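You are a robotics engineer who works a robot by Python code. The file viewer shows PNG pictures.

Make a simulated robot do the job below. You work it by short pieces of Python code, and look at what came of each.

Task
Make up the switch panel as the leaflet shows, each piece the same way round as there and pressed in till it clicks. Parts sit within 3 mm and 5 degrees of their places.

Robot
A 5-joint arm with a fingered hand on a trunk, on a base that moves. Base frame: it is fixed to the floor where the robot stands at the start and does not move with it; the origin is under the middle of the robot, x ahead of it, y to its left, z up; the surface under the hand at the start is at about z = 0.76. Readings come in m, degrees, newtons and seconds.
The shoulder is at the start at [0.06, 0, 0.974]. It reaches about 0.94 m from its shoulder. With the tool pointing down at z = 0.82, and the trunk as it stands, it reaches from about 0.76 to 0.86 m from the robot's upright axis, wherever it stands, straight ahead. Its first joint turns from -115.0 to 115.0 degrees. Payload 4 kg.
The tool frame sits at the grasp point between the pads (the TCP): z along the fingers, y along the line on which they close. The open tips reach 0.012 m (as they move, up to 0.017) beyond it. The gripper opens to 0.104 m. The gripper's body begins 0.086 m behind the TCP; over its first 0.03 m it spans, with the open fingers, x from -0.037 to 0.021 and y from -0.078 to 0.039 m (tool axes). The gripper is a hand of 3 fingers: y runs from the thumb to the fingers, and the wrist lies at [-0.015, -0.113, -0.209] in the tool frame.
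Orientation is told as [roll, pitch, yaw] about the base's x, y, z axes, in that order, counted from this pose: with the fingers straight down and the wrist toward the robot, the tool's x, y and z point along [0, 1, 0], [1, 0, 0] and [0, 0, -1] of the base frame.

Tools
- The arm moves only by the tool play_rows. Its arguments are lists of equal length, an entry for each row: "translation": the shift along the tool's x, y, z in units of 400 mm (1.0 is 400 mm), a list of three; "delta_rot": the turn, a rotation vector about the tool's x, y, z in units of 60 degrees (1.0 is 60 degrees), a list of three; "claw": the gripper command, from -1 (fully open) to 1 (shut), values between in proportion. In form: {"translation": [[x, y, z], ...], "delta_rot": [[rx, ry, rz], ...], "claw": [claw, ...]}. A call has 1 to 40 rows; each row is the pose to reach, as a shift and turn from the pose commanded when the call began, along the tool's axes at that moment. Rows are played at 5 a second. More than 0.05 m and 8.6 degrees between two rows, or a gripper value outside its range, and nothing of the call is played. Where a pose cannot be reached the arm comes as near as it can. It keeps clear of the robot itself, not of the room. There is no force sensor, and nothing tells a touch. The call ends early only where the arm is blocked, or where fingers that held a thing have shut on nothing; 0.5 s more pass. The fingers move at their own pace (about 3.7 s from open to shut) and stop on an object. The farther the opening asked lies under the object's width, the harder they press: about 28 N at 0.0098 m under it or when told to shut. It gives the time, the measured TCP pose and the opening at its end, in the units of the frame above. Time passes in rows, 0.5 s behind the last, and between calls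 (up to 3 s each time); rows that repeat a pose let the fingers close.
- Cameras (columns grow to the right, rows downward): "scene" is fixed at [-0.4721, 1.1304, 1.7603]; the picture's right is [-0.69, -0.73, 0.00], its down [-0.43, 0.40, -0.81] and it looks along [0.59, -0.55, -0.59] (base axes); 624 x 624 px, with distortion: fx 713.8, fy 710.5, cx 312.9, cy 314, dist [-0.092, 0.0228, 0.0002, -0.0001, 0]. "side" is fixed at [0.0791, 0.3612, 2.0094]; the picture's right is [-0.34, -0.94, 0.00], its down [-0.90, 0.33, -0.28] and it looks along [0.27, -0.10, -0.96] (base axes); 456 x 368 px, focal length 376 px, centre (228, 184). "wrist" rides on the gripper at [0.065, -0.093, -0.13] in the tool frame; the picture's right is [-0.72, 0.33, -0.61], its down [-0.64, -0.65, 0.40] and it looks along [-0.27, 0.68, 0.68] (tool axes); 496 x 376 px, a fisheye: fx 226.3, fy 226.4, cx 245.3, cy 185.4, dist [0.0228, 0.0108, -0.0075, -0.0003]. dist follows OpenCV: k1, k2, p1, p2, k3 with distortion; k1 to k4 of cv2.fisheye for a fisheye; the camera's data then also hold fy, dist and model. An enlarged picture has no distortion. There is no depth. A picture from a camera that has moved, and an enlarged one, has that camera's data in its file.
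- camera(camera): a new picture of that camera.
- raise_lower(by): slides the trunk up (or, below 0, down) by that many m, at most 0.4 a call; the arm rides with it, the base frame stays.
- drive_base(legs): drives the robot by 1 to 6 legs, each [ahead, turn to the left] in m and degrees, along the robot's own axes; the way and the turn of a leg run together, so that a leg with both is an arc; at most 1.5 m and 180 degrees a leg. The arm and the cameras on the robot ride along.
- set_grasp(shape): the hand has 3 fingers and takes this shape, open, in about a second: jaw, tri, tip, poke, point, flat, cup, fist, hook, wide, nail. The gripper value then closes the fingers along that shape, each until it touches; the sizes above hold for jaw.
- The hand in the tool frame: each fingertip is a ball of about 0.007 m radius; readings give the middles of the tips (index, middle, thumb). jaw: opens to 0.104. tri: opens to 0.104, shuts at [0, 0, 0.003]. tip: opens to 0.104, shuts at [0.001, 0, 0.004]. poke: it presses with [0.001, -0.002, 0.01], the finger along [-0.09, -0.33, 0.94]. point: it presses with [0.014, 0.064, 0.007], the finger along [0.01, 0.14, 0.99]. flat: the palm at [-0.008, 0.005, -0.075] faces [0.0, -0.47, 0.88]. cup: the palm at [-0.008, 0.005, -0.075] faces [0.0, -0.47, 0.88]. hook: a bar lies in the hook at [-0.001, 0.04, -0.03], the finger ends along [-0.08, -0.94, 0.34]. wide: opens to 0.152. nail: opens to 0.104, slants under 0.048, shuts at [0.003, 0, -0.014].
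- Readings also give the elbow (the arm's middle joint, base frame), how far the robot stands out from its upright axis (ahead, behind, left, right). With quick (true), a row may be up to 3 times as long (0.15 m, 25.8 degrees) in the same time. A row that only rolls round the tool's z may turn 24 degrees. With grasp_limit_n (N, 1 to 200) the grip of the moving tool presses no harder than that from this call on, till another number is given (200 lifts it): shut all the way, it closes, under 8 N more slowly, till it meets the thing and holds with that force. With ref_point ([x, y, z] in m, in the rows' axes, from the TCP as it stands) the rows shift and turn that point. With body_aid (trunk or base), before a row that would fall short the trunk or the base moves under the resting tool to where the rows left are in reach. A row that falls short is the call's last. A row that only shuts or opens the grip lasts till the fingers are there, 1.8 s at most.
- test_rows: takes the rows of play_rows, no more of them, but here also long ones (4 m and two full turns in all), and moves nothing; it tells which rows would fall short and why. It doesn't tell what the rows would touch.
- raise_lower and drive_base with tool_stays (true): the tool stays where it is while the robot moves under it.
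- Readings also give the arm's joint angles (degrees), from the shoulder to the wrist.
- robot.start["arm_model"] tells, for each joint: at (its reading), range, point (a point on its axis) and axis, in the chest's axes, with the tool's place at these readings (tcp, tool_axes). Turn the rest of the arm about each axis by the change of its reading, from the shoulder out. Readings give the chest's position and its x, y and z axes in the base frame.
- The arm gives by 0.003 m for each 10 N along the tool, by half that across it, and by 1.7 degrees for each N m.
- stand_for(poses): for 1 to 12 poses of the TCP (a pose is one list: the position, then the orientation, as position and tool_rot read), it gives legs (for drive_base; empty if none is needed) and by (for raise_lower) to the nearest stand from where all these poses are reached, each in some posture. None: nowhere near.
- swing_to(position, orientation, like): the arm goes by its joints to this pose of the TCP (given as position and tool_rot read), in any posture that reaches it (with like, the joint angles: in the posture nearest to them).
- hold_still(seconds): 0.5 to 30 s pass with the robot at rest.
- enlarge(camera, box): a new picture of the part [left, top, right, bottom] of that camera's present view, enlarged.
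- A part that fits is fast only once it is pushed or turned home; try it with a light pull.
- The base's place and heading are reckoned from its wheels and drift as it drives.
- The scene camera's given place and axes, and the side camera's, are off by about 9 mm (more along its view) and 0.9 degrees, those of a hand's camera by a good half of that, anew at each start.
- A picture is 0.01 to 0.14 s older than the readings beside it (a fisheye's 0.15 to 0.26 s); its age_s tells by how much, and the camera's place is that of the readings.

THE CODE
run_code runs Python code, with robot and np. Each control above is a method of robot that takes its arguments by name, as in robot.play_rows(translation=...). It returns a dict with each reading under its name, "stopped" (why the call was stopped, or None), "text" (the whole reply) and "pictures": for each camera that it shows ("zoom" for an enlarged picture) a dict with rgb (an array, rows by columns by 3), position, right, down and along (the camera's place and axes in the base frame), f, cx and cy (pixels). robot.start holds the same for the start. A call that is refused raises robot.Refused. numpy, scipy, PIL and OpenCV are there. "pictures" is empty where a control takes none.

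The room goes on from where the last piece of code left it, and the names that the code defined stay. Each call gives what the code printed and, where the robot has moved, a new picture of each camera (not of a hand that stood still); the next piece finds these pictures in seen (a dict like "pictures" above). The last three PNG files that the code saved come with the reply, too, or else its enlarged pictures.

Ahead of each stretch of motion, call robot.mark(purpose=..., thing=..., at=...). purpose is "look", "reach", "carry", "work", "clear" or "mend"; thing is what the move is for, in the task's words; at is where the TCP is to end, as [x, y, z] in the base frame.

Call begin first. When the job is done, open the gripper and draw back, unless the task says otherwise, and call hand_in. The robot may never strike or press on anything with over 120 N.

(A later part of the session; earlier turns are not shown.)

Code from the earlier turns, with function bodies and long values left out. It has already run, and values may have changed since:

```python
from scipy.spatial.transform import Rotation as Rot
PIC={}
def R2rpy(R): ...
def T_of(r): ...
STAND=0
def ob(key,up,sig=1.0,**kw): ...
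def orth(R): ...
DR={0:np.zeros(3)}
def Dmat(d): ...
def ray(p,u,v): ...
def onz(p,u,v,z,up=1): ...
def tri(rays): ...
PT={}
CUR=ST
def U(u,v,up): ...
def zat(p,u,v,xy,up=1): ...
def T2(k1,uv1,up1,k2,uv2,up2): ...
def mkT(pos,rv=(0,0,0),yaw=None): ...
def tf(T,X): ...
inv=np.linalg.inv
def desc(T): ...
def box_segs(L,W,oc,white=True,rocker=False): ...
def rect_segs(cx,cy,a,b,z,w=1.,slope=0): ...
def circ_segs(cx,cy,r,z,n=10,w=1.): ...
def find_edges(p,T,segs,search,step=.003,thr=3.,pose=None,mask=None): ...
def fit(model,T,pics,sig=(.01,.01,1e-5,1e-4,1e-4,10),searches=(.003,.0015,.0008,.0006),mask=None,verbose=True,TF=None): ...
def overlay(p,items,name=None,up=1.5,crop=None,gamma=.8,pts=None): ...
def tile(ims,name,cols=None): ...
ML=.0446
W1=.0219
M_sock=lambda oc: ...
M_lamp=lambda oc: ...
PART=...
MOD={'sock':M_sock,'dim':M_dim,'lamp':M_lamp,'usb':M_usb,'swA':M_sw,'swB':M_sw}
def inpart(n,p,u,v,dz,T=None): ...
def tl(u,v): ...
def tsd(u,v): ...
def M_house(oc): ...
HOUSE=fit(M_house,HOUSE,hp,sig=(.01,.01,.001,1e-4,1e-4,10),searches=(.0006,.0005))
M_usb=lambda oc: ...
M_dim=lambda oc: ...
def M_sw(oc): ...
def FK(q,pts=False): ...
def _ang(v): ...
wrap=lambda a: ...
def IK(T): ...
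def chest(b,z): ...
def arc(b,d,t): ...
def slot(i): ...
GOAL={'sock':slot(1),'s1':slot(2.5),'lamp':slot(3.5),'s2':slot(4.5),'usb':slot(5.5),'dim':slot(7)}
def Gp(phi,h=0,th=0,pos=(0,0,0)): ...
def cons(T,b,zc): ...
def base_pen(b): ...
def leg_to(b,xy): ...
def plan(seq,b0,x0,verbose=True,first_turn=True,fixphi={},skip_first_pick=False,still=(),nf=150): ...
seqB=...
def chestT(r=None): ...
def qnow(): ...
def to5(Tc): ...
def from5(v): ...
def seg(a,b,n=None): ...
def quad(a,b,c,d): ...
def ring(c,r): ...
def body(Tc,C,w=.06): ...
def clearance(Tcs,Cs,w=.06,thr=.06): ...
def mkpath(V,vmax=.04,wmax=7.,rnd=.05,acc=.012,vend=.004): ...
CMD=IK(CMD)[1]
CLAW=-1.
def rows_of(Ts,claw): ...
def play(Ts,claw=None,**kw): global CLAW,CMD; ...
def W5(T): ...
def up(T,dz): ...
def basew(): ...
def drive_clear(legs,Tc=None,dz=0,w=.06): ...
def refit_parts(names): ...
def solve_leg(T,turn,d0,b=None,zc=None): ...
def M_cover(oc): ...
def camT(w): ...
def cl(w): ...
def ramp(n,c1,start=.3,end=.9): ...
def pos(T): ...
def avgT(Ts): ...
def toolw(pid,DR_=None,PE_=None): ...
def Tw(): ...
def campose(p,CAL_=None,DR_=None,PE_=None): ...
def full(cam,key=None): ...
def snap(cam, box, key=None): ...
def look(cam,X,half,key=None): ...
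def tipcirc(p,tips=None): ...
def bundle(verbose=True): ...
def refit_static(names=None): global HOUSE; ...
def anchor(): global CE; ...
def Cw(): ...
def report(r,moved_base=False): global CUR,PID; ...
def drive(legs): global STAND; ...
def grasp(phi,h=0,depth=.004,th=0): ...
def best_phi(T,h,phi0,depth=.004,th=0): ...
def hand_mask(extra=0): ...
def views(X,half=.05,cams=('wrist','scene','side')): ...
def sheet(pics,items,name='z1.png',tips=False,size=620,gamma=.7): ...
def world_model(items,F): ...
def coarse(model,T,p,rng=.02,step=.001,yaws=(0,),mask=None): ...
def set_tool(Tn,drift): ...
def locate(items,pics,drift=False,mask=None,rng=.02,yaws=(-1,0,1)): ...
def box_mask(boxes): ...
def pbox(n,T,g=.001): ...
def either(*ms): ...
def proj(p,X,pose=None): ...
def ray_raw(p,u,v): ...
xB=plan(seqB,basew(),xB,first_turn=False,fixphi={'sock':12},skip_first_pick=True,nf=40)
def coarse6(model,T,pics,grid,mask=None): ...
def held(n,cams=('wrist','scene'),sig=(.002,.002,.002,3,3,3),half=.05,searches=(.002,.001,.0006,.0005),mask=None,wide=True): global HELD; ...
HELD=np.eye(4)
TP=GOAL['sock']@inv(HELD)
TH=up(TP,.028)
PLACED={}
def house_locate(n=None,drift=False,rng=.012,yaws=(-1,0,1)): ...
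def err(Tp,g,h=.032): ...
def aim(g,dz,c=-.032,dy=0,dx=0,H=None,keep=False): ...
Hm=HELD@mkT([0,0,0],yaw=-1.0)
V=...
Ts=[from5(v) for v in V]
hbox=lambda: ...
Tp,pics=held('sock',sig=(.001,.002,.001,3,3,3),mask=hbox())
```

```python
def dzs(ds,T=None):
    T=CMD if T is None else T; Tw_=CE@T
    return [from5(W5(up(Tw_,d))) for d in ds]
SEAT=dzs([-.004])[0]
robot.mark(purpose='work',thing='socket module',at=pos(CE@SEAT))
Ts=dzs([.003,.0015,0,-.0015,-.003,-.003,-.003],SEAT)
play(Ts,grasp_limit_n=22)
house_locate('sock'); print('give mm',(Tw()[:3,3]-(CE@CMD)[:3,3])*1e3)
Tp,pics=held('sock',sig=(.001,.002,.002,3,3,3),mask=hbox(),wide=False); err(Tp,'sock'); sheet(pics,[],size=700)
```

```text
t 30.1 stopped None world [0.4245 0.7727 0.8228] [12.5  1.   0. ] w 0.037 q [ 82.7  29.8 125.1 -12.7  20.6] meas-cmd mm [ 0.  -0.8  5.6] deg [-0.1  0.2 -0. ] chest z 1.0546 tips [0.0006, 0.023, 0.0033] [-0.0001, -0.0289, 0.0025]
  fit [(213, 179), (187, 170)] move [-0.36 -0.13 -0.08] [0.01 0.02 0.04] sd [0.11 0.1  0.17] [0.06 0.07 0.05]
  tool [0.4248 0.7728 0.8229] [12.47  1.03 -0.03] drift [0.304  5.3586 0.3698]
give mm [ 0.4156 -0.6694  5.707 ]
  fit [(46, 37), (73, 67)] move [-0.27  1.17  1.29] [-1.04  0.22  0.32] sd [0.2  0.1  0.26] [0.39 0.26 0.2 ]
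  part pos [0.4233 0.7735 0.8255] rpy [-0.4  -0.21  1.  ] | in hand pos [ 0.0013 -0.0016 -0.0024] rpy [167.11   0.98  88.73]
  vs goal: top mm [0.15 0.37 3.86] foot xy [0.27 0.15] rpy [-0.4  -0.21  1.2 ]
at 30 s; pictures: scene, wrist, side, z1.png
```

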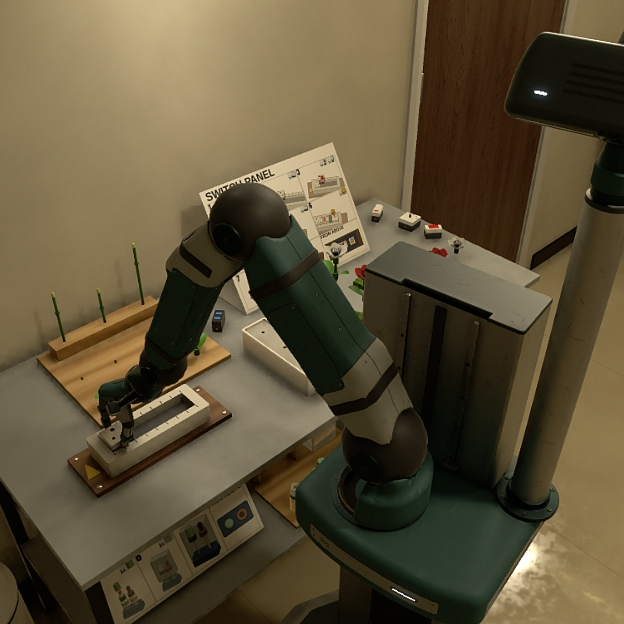

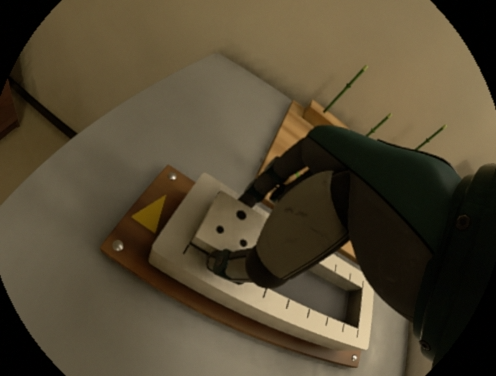

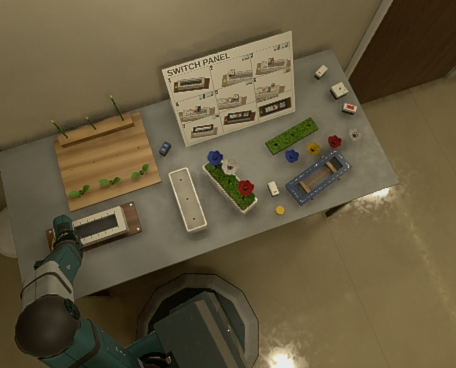

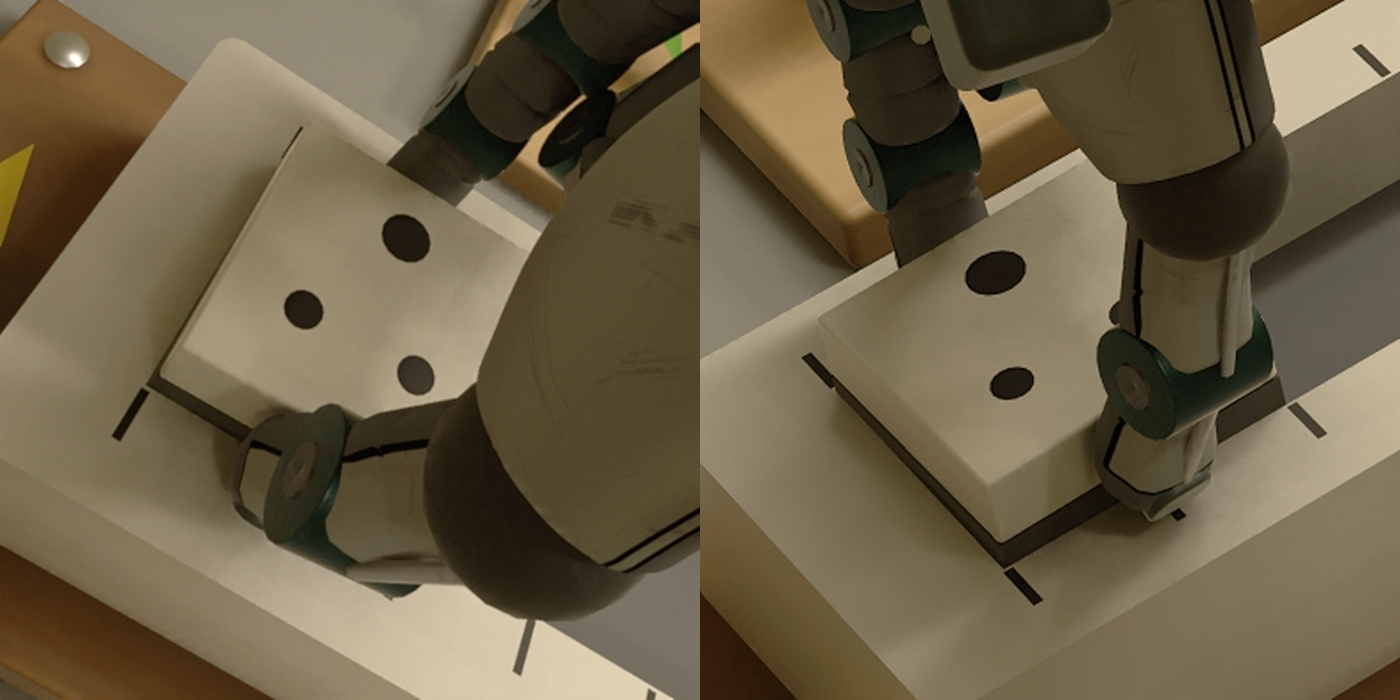

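```python
Ts=dzs([-.0045,-.006,-.007,-.007,-.007],SEAT)
play(Ts,grasp_limit_n=28)
house_locate('sock'); print('give mm',(Tw()[:3,3]-(CE@CMD)[:3,3])*1e3)
Tp,pics=held('sock',sig=(.001,.002,.002,3,3,3),mask=hbox(),wide=False); err(Tp,'sock'); sheet(pics,[],size=700)
```

```text
t 31.2 stopped None world [0.4258 0.7732 0.8221] [12.4  0.5  0.2] w 0.0349 q [ 82.7  30.1 125.2 -13.4  20.4] meas-cmd mm [ 1.2 -0.3  8.9] deg [-0.6  0.1 -0.3] chest z 1.0546 tips [-0.0009, 0.023, 0.0025] [0.0001, -0.0298, 0.003]
  fit [(210, 178), (189, 176)] move [0.29 0.37 0.13] [-0.01  0.01  0.12] sd [0.11 0.1  0.17] [0.06 0.07 0.05]
  tool [0.4255 0.7728 0.8219] [12.45  0.5   0.06] drift [0.304  5.3586 0.3698]
give mm [ 1.053  -0.6171  8.7697]
  fit [(45, 39), (70, 63)] move [-0.75 -0.33 -0.44] [ 0.69  0.13 -1.37] sd [0.2  0.1  0.26] [0.43 0.27 0.21]
  part pos [0.4232 0.7732 0.8241] rpy [ 0.28 -0.61 -0.28] | in hand pos [ 0.0009 -0.0023 -0.002 ] rpy [167.83   1.16  90.09]
  vs goal: top mm [0.02 0.07 2.47] foot xy [0.36 0.23] rpy [ 0.28 -0.61 -0.08]
at 31 s; pictures: scene, wrist, side, z1.png
```

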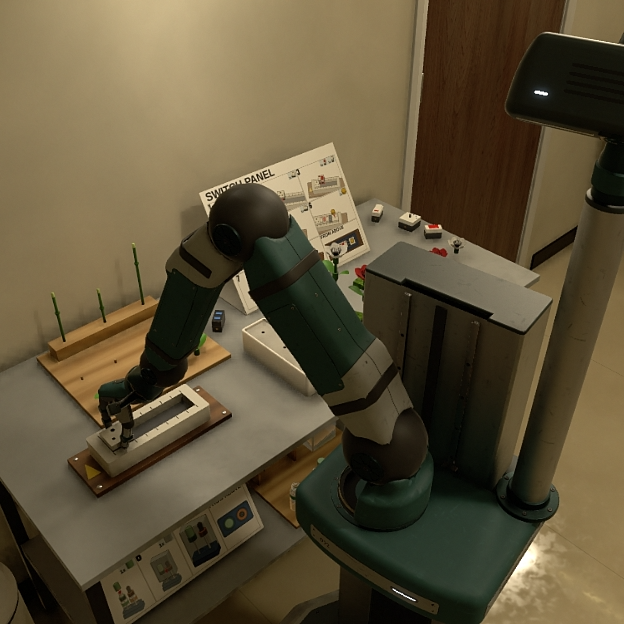

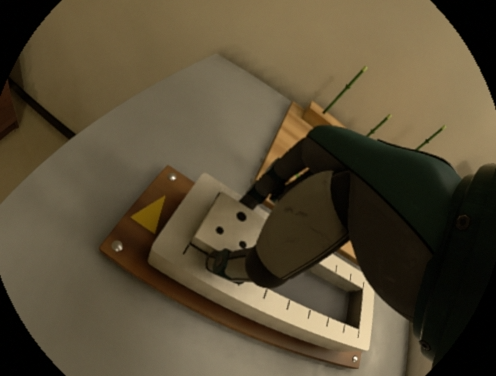

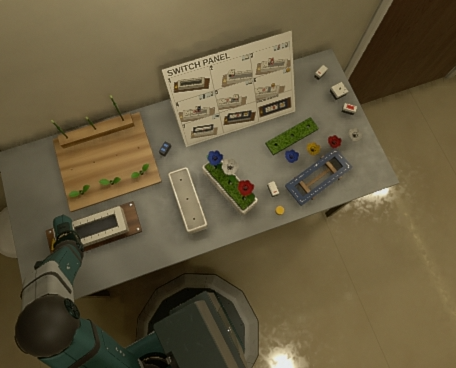

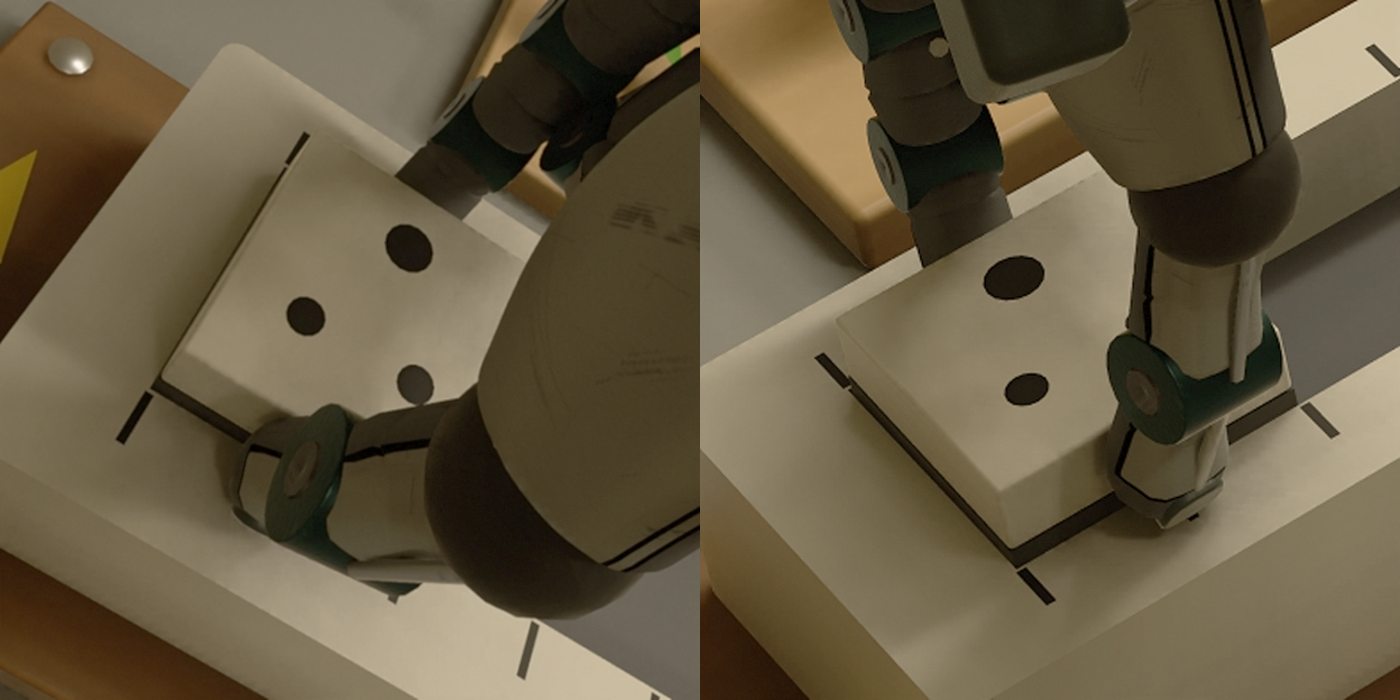

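```python
def over(g,dz,dx=0,dy=0,pp=None):
    "chest pose, present pitch and roll, with the balls' undersides dz over the seated top"
    pp=np.array([0,-.001,.0035]) if pp is None else pp; v=to5(CMD); X=tf(inv(CE)@GOAL[g],[dx,dy,dz+.007])
    for i in range(3): v[:3]=X-from5(v)[:3,:3]@pp
    return from5(v)
Ts=dzs([-.002,.002,.002,.008,.016],SEAT)+[over('sock',.009)]*2+[over('sock',d) for d in(.005,.001,-.003,-.007,-.010,-.012,-.012,-.012)]
cw=[1,1,cl(.054),cl(.054),cl(.054),cl(.054)]+[cl(.016)]*9
play(Ts,cw)
def seated(n,g,cams=('wrist','scene'),dz=.001,show_=True,extra=[]):
    m=either(hand_mask(),hbox(),box_mask([pbox(k,T,0) for k,T in PLACED.items() if k!=n]))
    pics=views(GOAL[g][:3,3]-[0,0,.006],.045,cams)
    Tp=coarse6(MOD[n],GOAL[g],pics,[np.array([0,y,z,0,0,0]) for z in np.arange(-.001,.0101,.0005) for y in (-.001,0,.001)],m)
    Tp=fit(MOD[n],Tp,pics,sig=(.0003,.001,.002,2,1,1),mask=m,searches=(.001,.0006,.0005)); err(Tp,g)
    if show_: sheet(pics,extra,size=620)
    return Tp
def give(): d=(Tw()[:3,3]-(CE@CMD)[:3,3])*1e3; print('  give mm',d.round(1),'about',round(d[2]*10/3),'N')
PLACED['sock']=GOAL['sock']; house_locate(); give(); Tp=seated('sock','sock')
```

```text
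t 37.2 stopped stopped in row 15: the held thing left the tool; the commanded pose is now the measured one world [0.4257 0.7744 0.8344] [12.3  1.3  0. ] w 0.0152 q [ 82.6  28.  124.8 -10.3  20.5] meas-cmd mm [ 1.5  2.  14.3] deg [ 0.1 -0.1 -0.1] chest z 1.0542 tips [0.0001, 0.0147, 0.0038] [-0.0001, -0.0172, 0.0025]
time_s: 37.2
position: [0.4306, 0.7661, 0.8343]
tool_rot: [12.3, 1.2, -0.4]
gripper_width: 0.0152
shape: tip
fingertips: [[0.0001, 0.0147, 0.0038], [-0.0078, -0.0044, -0.0468], [-0.0001, -0.0172, 0.0025]]
joint angles: [82.6, 28.0, 0.0, 124.8, 0.0, -10.3, 20.5]
elbow: [0.1339, 0.6525, 1.3383]
joints allow a turn about the tool's z of: [0.0, 0.0]
trunk travel left (down, up): [-0.568, 0.422]
robot x, y, heading: [-0.0412, 0.5447, 98.6]
stands out: [0.286, 0.286, 0.326, 0.544]
chest position: [-0.042, 0.541, 1.0542]
chest axes: [[-0.1488, 0.9889, 0.0001], [-0.9889, -0.1488, -0.0005], [-0.0004, -0.0002, 1.0]]
stopped in row 15: the held thing left the tool; the commanded pose is now the measured one
Traceback (most recent call last):
  File "code41", line 9, in <module>
    play(Ts,cw)
    ~~~~^^^^^^^
  File "code19", line 92, in play
    if r['stopped']: print(r['text']); raise RuntimeError('stopped')
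                                       ^^^^^^^^^^^^^^^^^^^^^^^^^^^^^
RuntimeError: stopped
at 37 s; pictures: scene, wrist, side
```

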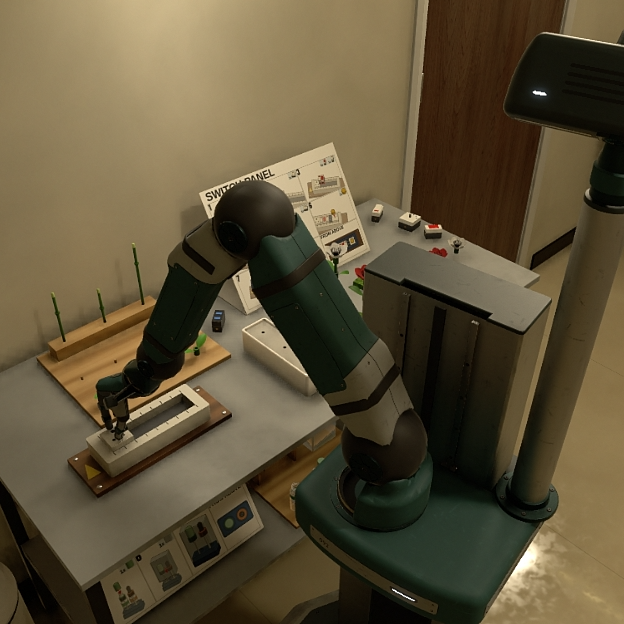

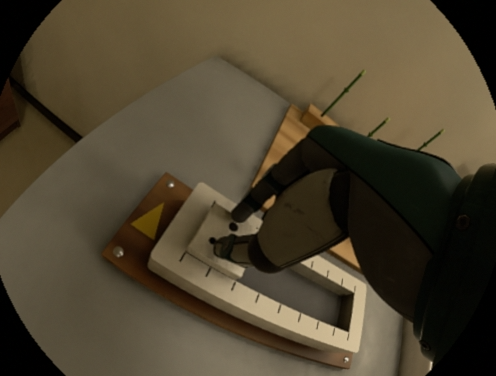

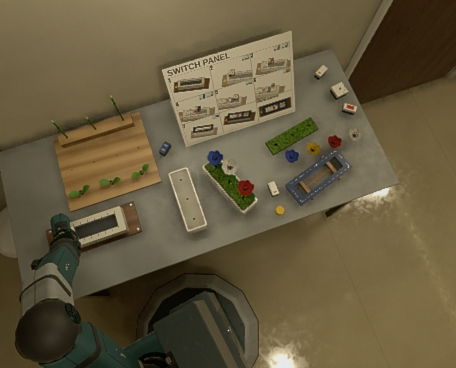

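```python
def seated(n,g,cams=('wrist','scene'),dz=.001,show_=True,extra=[]):
    m=either(hand_mask(),hbox(),box_mask([pbox(k,T,0) for k,T in PLACED.items() if k!=n]))
    pics=views(GOAL[g][:3,3]-[0,0,.006],.045,cams)
    Tp=coarse6(MOD[n],GOAL[g],pics,[np.array([0,y,z,0,0,0]) for z in np.arange(-.001,.0101,.0005) for y in (-.001,0,.001)],m)
    Tp=fit(MOD[n],Tp,pics,sig=(.0003,.001,.002,2,1,1),mask=m,searches=(.001,.0006,.0005)); err(Tp,g)
    if show_: sheet(pics,extra,size=620)
    return Tp
def give(): d=(Tw()[:3,3]-(CE@CMD)[:3,3])*1e3; print('  give mm',d.round(1),'about',round(d[2]*10/3),'N')
PLACED['sock']=GOAL['sock']; house_locate(); CMD=IK(inv(CE)@Tw())[1]; Tp=seated('sock','sock')
```

```text
fit [(253, 210), (197, 174)] move [-1.43  0.27 -0.24] [ 0.04 -0.01 -0.06] sd [0.1  0.09 0.18] [0.06 0.07 0.05]
  tool [0.4271 0.7741 0.8346] [12.24  1.29  0.06] drift [0.304  5.3586 0.3698]
  coarse6 [ 0.      0.     -0.0005  0.      0.      0.    ] 6.37
  fit [(39, 31), (84, 75)] move [-0.31  0.24  0.41] [ 0.46 -0.27  0.  ] sd [0.11 0.08 0.16] [0.37 0.26 0.22]
  vs goal: top mm [-0.31  0.24 -0.09] foot xy [-0.16  0.5 ] rpy [ 0.46 -0.27  0.  ]
at 37 s; pictures: z1.png
```

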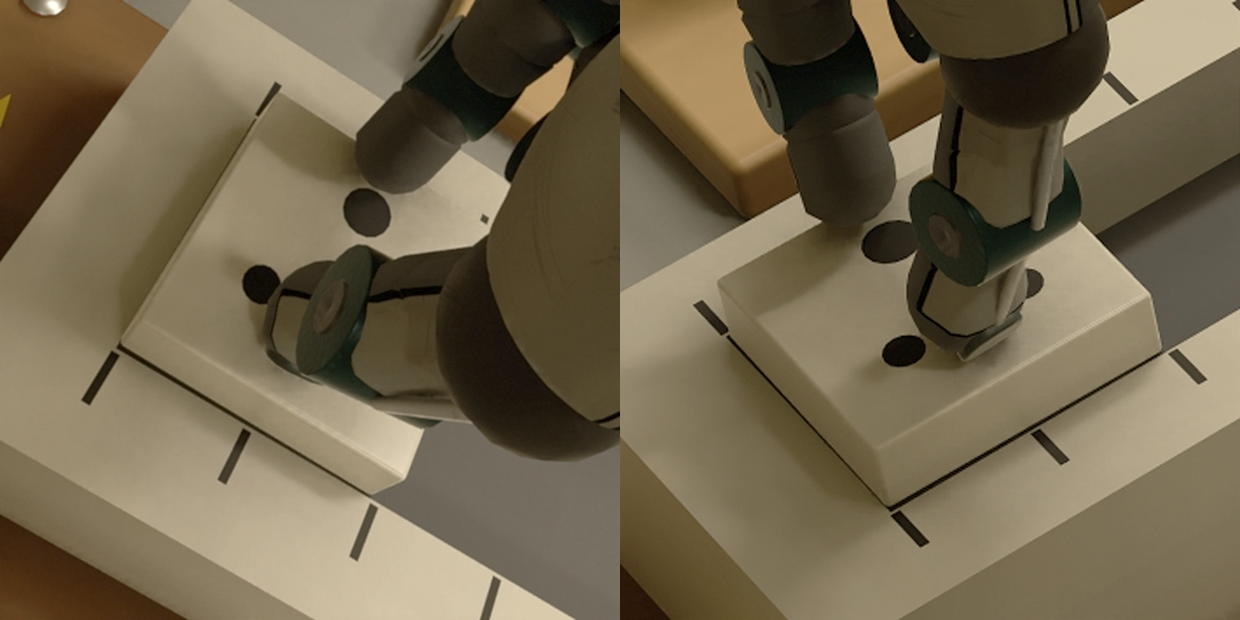

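```python
def play(Ts,claw=None,**kw):
    global CMD,CLAW
    claw=CLAW if claw is None else claw
    claw=list(claw) if np.ndim(claw) else [claw]*len(Ts); assert len(claw)==len(Ts)
    for i in range(0,len(Ts),40):
        r=robot.play_rows(**rows_of(Ts[i:i+40],claw[i:i+40]),**kw); CMD=Ts[i:i+40][-1]; CLAW=claw[i:i+40][-1]; report(r)
        if r['stopped']:
            if 'now the measured' in r['stopped']: CMD=IK(inv(CE)@Tw())[1]
            raise RuntimeError(r['stopped'])
    return r
def pull(n,g,thing,w=.055,lift=.004,depth=.0028,pre=[]):
    robot.mark(purpose='work',thing=thing,at=pos(CE@over(g,-.007-depth)))
    Ts=pre+[over(g,lift)]*2+[over(g,d) for d in(-.002,-.007,-.007-depth)]+[over(g,-.007-depth)]*2+[over(g,-.007-depth+d) for d in(.0013,.0026,.0026)]
    play(Ts,[CLAW]*(len(pre)+1)+[cl(w)]*4+[1]*5,grasp_limit_n=9)
    house_locate(); give(); return seated(n,g)
Tp=pull('sock','sock','socket module')
```

```text
t 41.4 stopped None world [0.4234 0.7704 0.8214] [12.2  1.1 -0.1] w 0.0414 q [ 83.   29.4 125.7 -12.8  20.3] meas-cmd mm [-0.8 -2.1 -3.4] deg [-0.2 -0.  -0. ] chest z 1.0538 tips [0.0002, 0.0256, 0.0036] [0.0007, -0.0285, 0.0032]
  fit [(203, 169), (179, 161)] move [ 0.08  0.17 -0.55] [0.03 0.02 0.01] sd [0.12 0.1  0.17] [0.06 0.07 0.06]
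  tool [0.4233 0.7702 0.8219] [12.18  1.03 -0.08] drift [0.304  5.3586 0.3698]
  give mm [-0.9 -2.2 -2.9] about -10 N
  coarse6 [ 0.      0.     -0.0005  0.      0.      0.    ] 5.98
  fit [(47, 31), (74, 67)] move [-0.19  0.17  0.11] [ 0.97 -0.77 -0.05] sd [0.16 0.08 0.21] [0.43 0.27 0.21]
  vs goal: top mm [-0.19  0.17 -0.39] foot xy [0.24 0.71] rpy [ 0.97 -0.77 -0.05]
at 41 s; pictures: scene, wrist, side, z1.png
```

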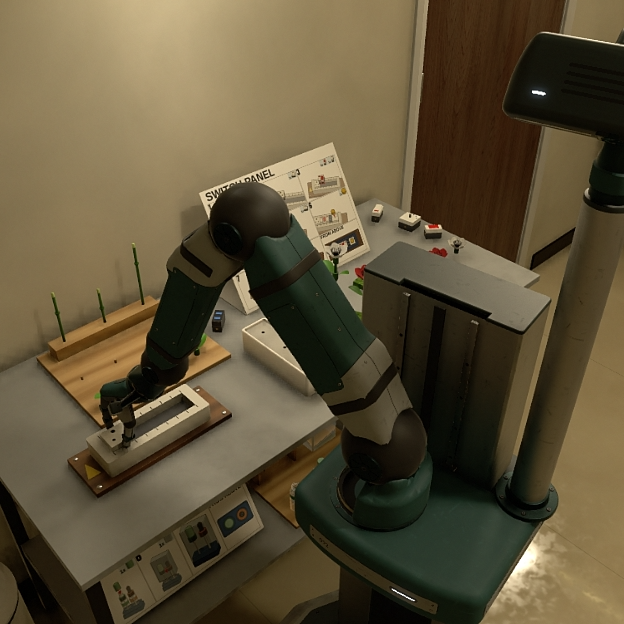

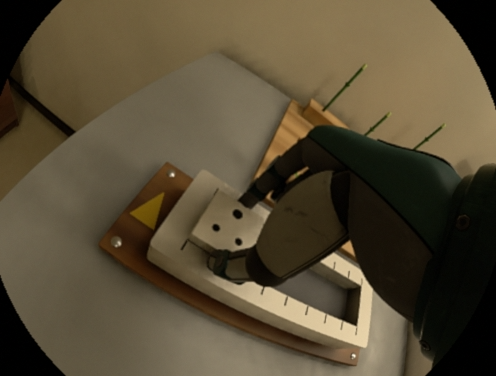

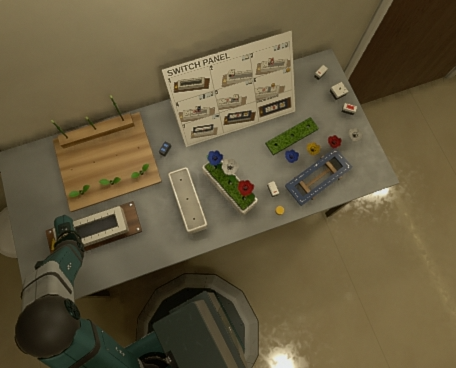

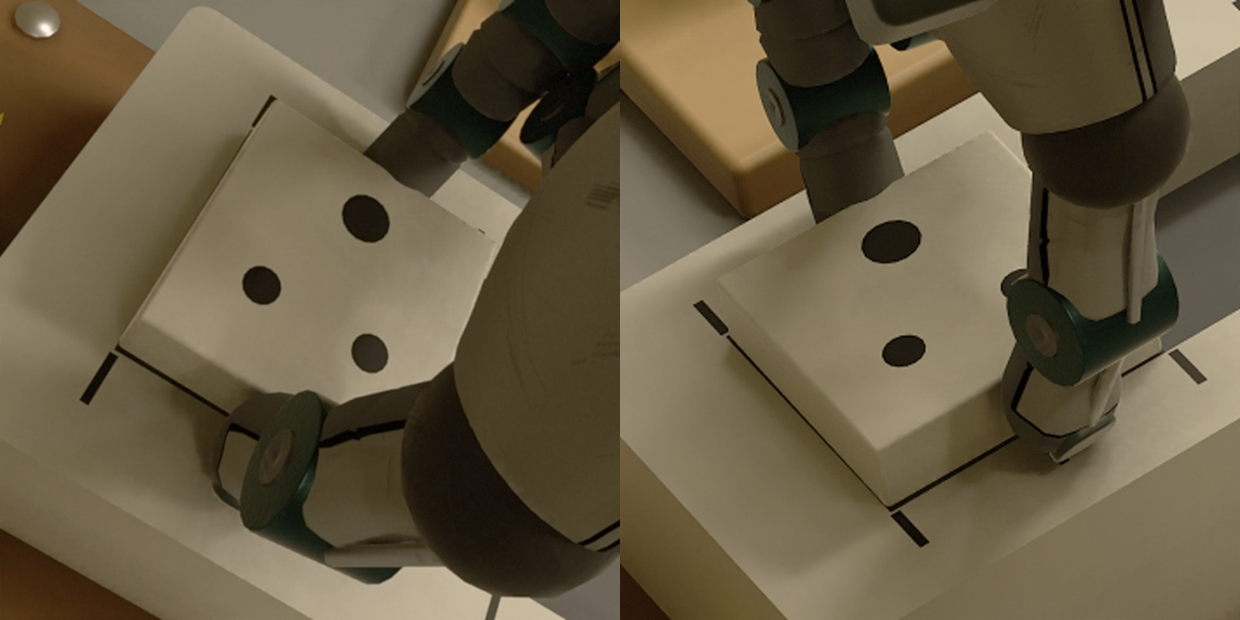

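```python
def replan(i,fixphi={},skip=False,still=()):
    x=plan(seqB[i:],basew(),xB[5*i:],first_turn=False,fixphi=fixphi,skip_first_pick=skip,still=still,nf=30,verbose=False); xB[5*i:]=x; print('  plan',seqB[i][0],x[:5].round(3),x[5:10].round(3)); return x[:5]
def drive(legs):
    global STAND,CMD,CUR
    r=robot.drive_base(legs=[[float(a),float(b)] for a,b in legs]); STAND+=1; DR[STAND]=DR[STAND-1].copy(); CUR=r
    Cn=IK(FK(qnow()))[1]; d=(Cn[:3,3]-CMD[:3,3])*1e3; print('  FK-CMD',d.round(1))
    if np.linalg.norm(d)>1.5: CMD=Cn
    report(r,True); print('base',basew(),r['robot x, y, heading'])
    if r['stopped']: print(r['text']); raise RuntimeError('stopped')
    return r
x=replan(1); phi=x[4]; TG=PART['swB']@grasp(phi,180)
leg=solve_leg(TG,round(x[1]-1),x[0])
v0=to5(CMD); v1=v0+[0,0,.06,0,0]; v2=np.r_[.03,-.5,1.085-CE[2,3],140,35]
Ts=mkpath([v0,v1,v2],rnd=.04); _,bad=clearance(Ts,[CE]*len(Ts)); b,_=drive_clear([leg],Ts[-1]); assert not bad and all(v[0]>.035 for v in b.values())
robot.mark(purpose='clear',thing='socket module',at=pos(CE@Ts[-1]))
play([CMD]+Ts,cl(.06))
robot.mark(purpose='reach',thing='switch module',at=pos(TG))
drive([leg])
phi=best_phi(PART['swB'],180,phi); TG=PART['swB']@grasp(phi,180); print(phi,IK(inv(CE)@TG)[0],IK(inv(CE)@TG)[3])
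Ts=mkpath([to5(CMD),W5(up(TG,.13))*[1,.97,1,1,1],W5(up(TG,.05))],rnd=.08,vend=.002); print(len(Ts)); clearance(Ts,[CE]*len(Ts))
```

```text
plan swB [ -0.516 -20.131   0.441  -3.691  33.124] [ -1.264  16.609   1.607  -4.396 -13.904]
  leg -0.518 -21 -> [-0.061   0.0337 77.7537] e,dist,q1 [ -0.      0.673 104.164] pen [0 0 0 0]
  clear {} q [ 82.8   -1.77 116.84 -10.76  20.18   0.38] [ 97.17  27.84 125.48  24.92  35.01   0.43] 
  ends [-0.061   0.0337 77.7537]
  clear {} q [ 97.17  -1.77 116.84  24.92  35.01   0.43] [ 97.17  -1.77 116.84  24.92  35.01   0.43] 
t 45.0 stopped None world [0.4432 0.6525 1.081 ] [ 21.6   2.6 -25.7] w 0.0597 q [ 97.3  -1.8 117.3  24.8  35.2] meas-cmd mm [-1.1 -1.5 -3.3] deg [ 0.1 -0.1  0.1] chest z 1.0539 tips [-0.0003, 0.0376, 0.0046] [0.0002, -0.0386, 0.0023]
  FK-CMD [-0.9  1.8 -3. ]
t 48.0 stopped None world [ 0.4386 -0.0345  1.0816] [ 21.5   2.6 -46. ] w 0.0597 q [ 97.3  -1.8 117.3  24.7  35.1] meas-cmd mm [-0.  0.  0.] deg [ 0.  0. -0.] chest z 1.055 tips [-0.0003, 0.0376, 0.0046] [0.0002, -0.0386, 0.0023]
base [-0.0557  0.0348 78.6678] [-0.0545, 0.0271, 78.3]
32.73237613588606 [105.2468  75.2929  44.8554  11.9593  47.0684] 0.6699676760698826
15
  clear {} q [97.6  -0.57 47.88 12.35 35.38  0.43] [105.53  69.47 116.68  23.9   47.07   0.66]
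at 48 s; pictures: scene, wrist, side
```

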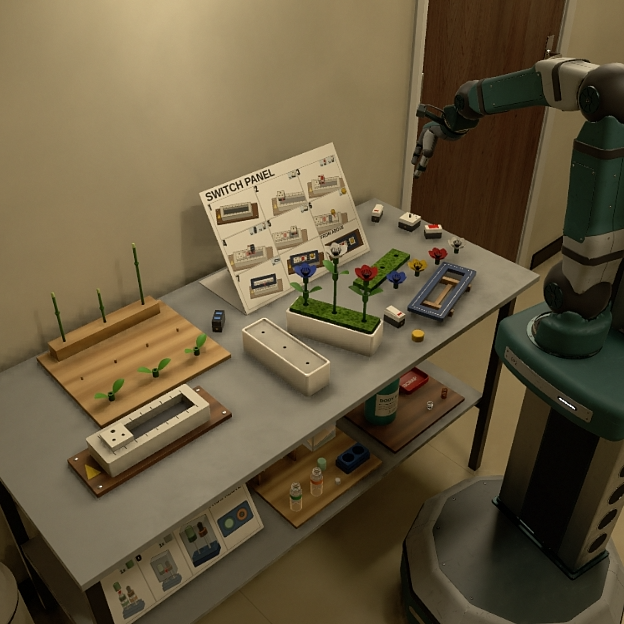

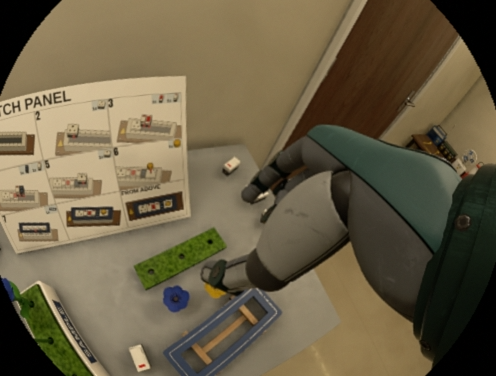

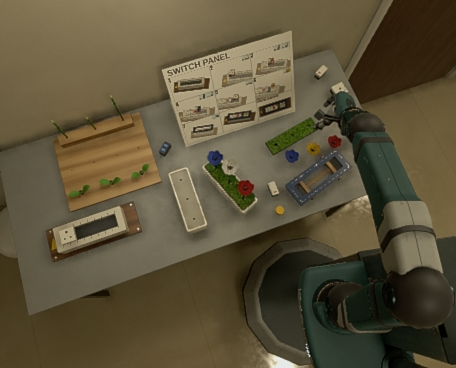

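```python
ci=np.array([PT[k] for k in ['cv1','cv2','cv3','cv4']])
PART['cover']=fit(M_cover,mkT(ci.mean(0),yaw=16.6),[PIC['t_sd_cover'],PIC['sc_c']],sig=(.01,.01,.002,1e-4,1e-4,10),searches=(.001,.0006,.0005)); print(desc(PART['cover']))
PART['knob']=mkT(PT['knob'])
PLACED['sock']=seated('sock','sock',cams=('scene','side'),show_=False)
M_green=lambda oc: sum([circ_segs(*PT[k][:2],.006,PT[k][2],8) for k in('g1','g2','g3')],[])
LOOSE=['swA','swB','lamp','dim','usb','cover']
def table_locate(names,X,half,drift=False,rng=.02,yaws=(-1,0,1),heldn=None):
    pw=full('wrist'); pa=look('wrist',X,half); items=[(MOD[n],PART[n]) for n in names]+[(M_green,np.eye(4))]
    m=hand_mask() if heldn is None else either(hand_mask(),box_mask([pbox(heldn,Tw()@HELD,.003)]))
    locate(items,[pw,pa],drift=drift,rng=rng,yaws=yaws,mask=m); return pw,pa,items
pw,pa,items=table_locate(['swA','swB','cover'],[.45,-.05,.78],.22,drift=True,rng=.02); anchor(); print(basew())
overlay(pw,items,'z2.png',2)
phi=best_phi(PART['swB'],180,phi); TG=PART['swB']@grasp(phi,180); print(phi,IK(inv(CE)@TG)[0],IK(inv(CE)@TG)[3])
Ts=mkpath([to5(CMD),W5(up(TG,.13))*[1,.97,1,1,1],W5(up(TG,.05))],rnd=.08,vend=.002); _,bad=clearance(Ts,[CE]*len(Ts)); assert not bad
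play(Ts+[Ts[-1]]*2)
pw,pa,items=table_locate(['swB','dim','lamp'],PART['swB'][:3,3],.06,drift=True,rng=.008); anchor()
sheet([pa,look('scene',PART['swB'][:3,3]+[0,0,.025],.07)],items,tips=True)
```

```text
fit [(696, 658), (696, 651)] move [ 0.41 -0.07 -0.1 ] [ 0.   -0.   -0.01] sd [0.04 0.1  0.09] [0.   0.   0.02]
pos [ 0.3419 -0.0702  0.7855] rpy [ 0.   -0.   16.59]
  coarse6 [ 0.      0.     -0.0005  0.      0.      0.    ] 7.34
  fit [(120, 96), (120, 92)] move [-0.1   0.17  0.23] [ 0.06 -0.31 -0.43] sd [0.06 0.04 0.07] [0.26 0.18 0.13]
  vs goal: top mm [-0.1   0.17 -0.27] foot xy [0.07 0.21] rpy [ 0.06 -0.31 -0.43]
  coarse 4.0 8.0 0 score 2.8 next 2.61
  fit [(612, 552), (625, 598)] move [-2.11  0.82  0.14] [-0.02  0.    0.24] sd [0.41 0.43 0.29] [0.08 0.07 0.04]
  tool [ 0.4367 -0.0433  1.0814] [ 21.48   2.6  -46.24] drift [-1.4508 -1.6097  0.1286]
[-0.0573  0.0281 78.4266]
33.368808857161774 [104.5621  74.6531  46.3771  10.6944  47.732 ] 0.6673126181231391
  clear {} q [97.58 -0.57 49.34 11.75 35.4   0.43] [104.84  68.85 116.69  23.89  47.73   0.66] 
t 51.5 stopped None world [ 0.7136 -0.2458  0.838 ] [ 33.5   0.1 -62.6] w 0.0597 q [104.5  69.   49.4  13.4  47.9] meas-cmd mm [ 0.5 -0.4 -2.3] deg [-0.   0.2  0.3] chest z 1.055 tips [-0.0003, 0.0376, 0.0046] [0.0002, -0.0386, 0.0023]
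  coarse 0.0 0.0 0 score 4.28 next 2.59
  fit [(124, 119), (4, 4)] move [ 0.32 -0.38 -0.2 ] [ 0.01 -0.03 -0.26] sd [0.16 0.43 0.33] [0.08 0.07 0.19]
  tool [ 0.7132 -0.2455  0.8382] [ 33.51   0.13 -62.33] drift [-2.8917 -4.5346  0.3932]
at 52 s; pictures: scene, wrist, side, z2.png, z1.png
```

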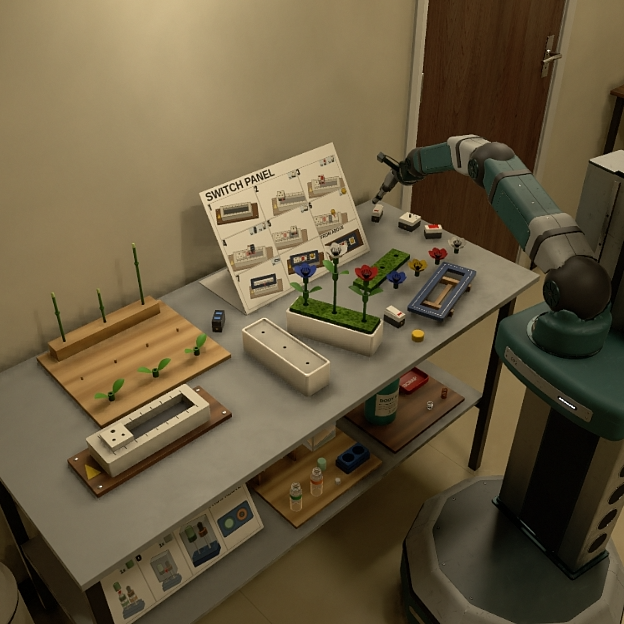

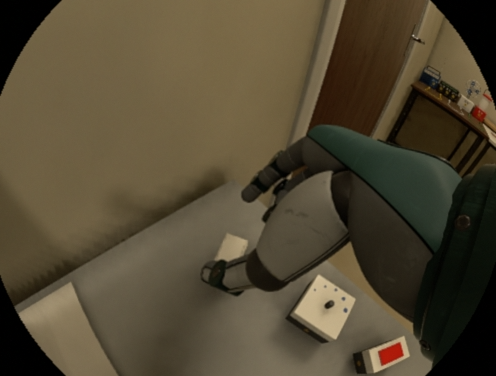

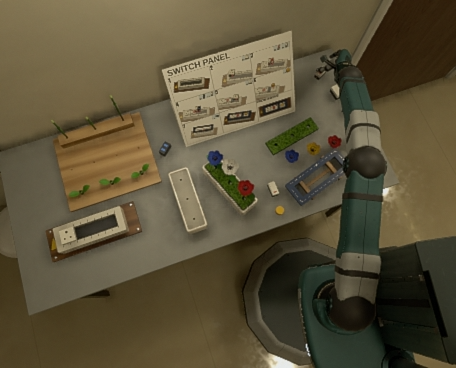

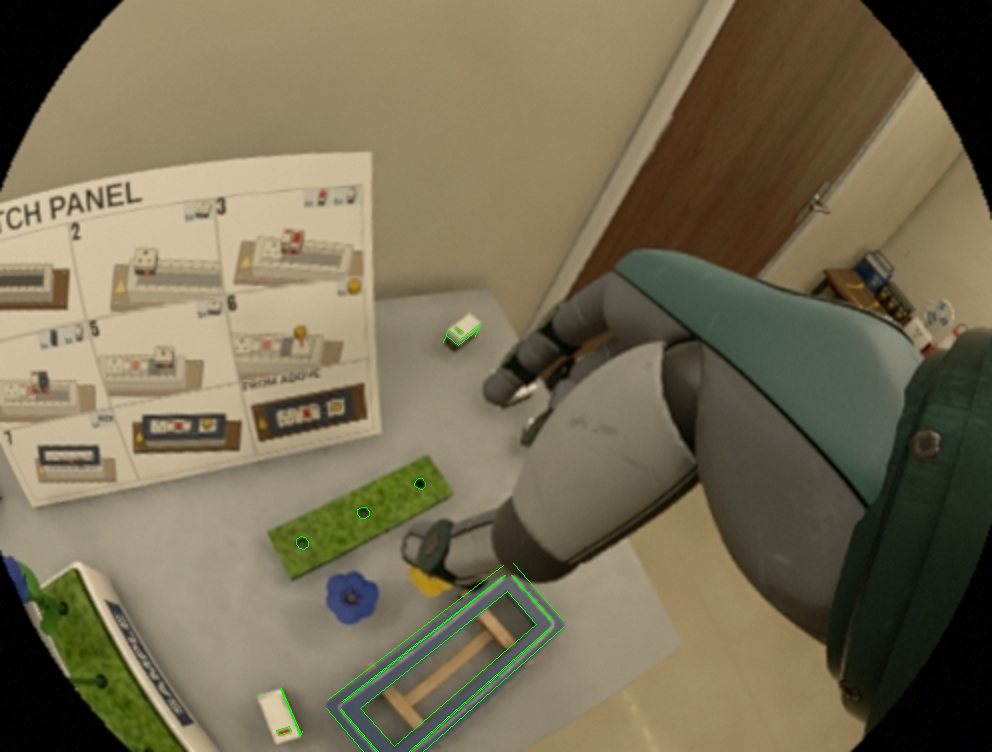

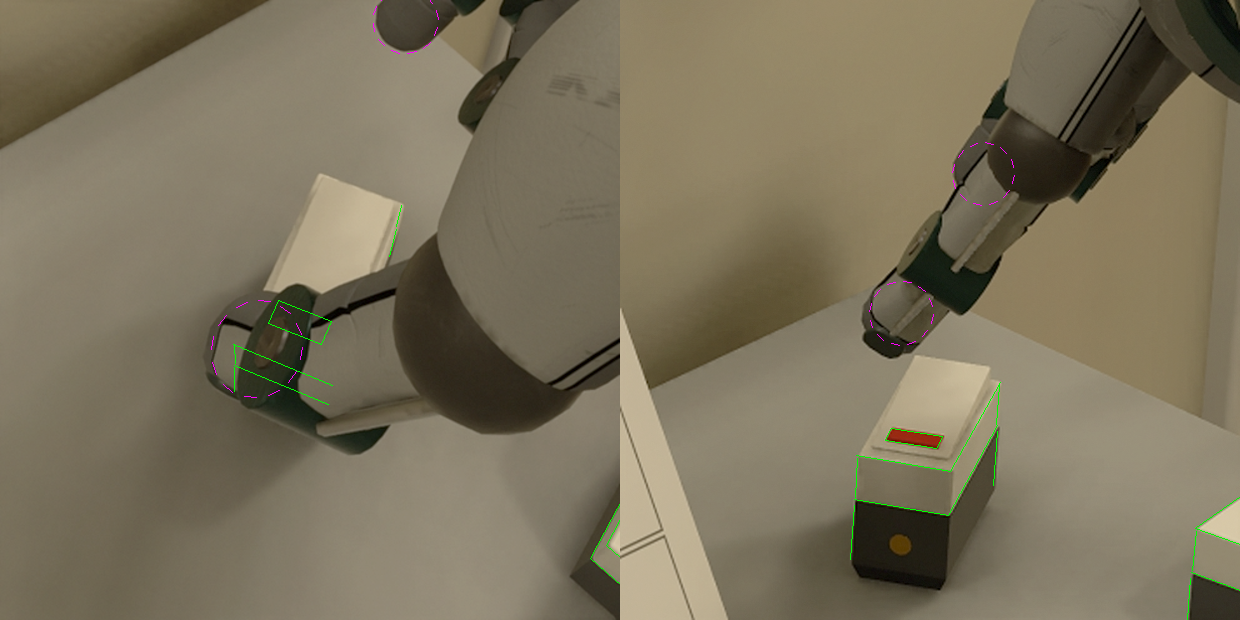

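```python
def M_sw(oc):
    s=box_segs(ML,W1,oc,rocker=True); n0=len(s)
    def hidden(X):
        d=oc-X; t=(.0022-.089*X[0]-X[2])/(d[2]+.089*d[0]); Y=X+t*d; return t>0 and -.021<Y[0]<.0195 and abs(Y[1])<.0096
    for A,B,w in box_segs(ML,W1,oc):
        if abs(A[2]+.00018)<1e-7:
            for k in range(4):
                a,b=A+(B-A)*k/4,A+(B-A)*(k+1)/4
                if not(hidden(a*.9+b*.1) or hidden(b*.9+a*.1)): s.append((a,b,w))
    s+=rect_segs(-.0005,0,.0188,.0087,.0022,.3,slope=-.089)
    return s+rect_segs(.0138,0,.0025,.006,.0017,.6,slope=-.1)
MOD.update(swA=M_sw,swB=M_sw)
sheet([pa,PIC['t_sc_swB'],PIC['t_sd_swB']],[(M_sw,PART['swB'])],'z2.png',size=500)
def pick(n,h,phi,thing,lift,depth=.006,force=12):
    global HELD,TG
    phi=best_phi(PART[n],h,phi,depth); G=grasp(phi,h,depth); TG=PART[n]@G; print('phi',phi)
    z0=(CE@CMD)[2,3]-TG[2,3]
    Ts=mkpath([to5(CMD),W5(up(TG,z0*.6)),W5(TG)],vmax=.02,rnd=.02,vend=.003); _,bad=clearance(Ts,[CE]*len(Ts),.06); assert not bad
    robot.mark(purpose='reach',thing=thing,at=pos(TG))
    play(Ts+[Ts[-1]]*2,[CLAW]*(len(Ts)+1)+[1],grasp_limit_n=force); HELD=inv(G); return phi
phi=pick('swB',180,phi,'switch module',0)
Tp,pics=held('swB',sig=(.001,.002,.001,3,3,3)); sheet(pics,[(M_sw,Tp)],tips=True)
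```

```text
phi 33.634622425348624
  clear {} q [104.57  69.5   46.75  10.29  47.75   0.66] [104.58  74.51  49.2   12.96  47.77   0.67] 
t 54.5 stopped None world [ 0.7132 -0.2454  0.7898] [ 33.5   0.1 -62.3] w 0.0397 q [104.6  74.6  46.6  10.7  47.9] meas-cmd mm [0.1 0.  1.5] deg [ 0.1 -0.1  0. ] chest z 1.055 tips [0.0006, 0.025, 0.0035] [0.0008, -0.0288, 0.003]
  coarse6 [0.001 0.    0.    0.    0.    2.   ] 5.3
  fit [(58, 57), (26, 23)] move [-0.2   0.77  0.44] [-2.03  0.17 -0.95] sd [0.34 0.14 0.43] [0.49 1.01 0.3 ]
  part pos [ 0.7139 -0.243   0.7934] rpy [ -1.9    0.01 118.74] | in hand pos [ 0.0034 -0.0018 -0.002 ] rpy [-148.4     0.46  -90.96]
at 54 s; pictures: scene, wrist, side, z2.png, z1.png
```

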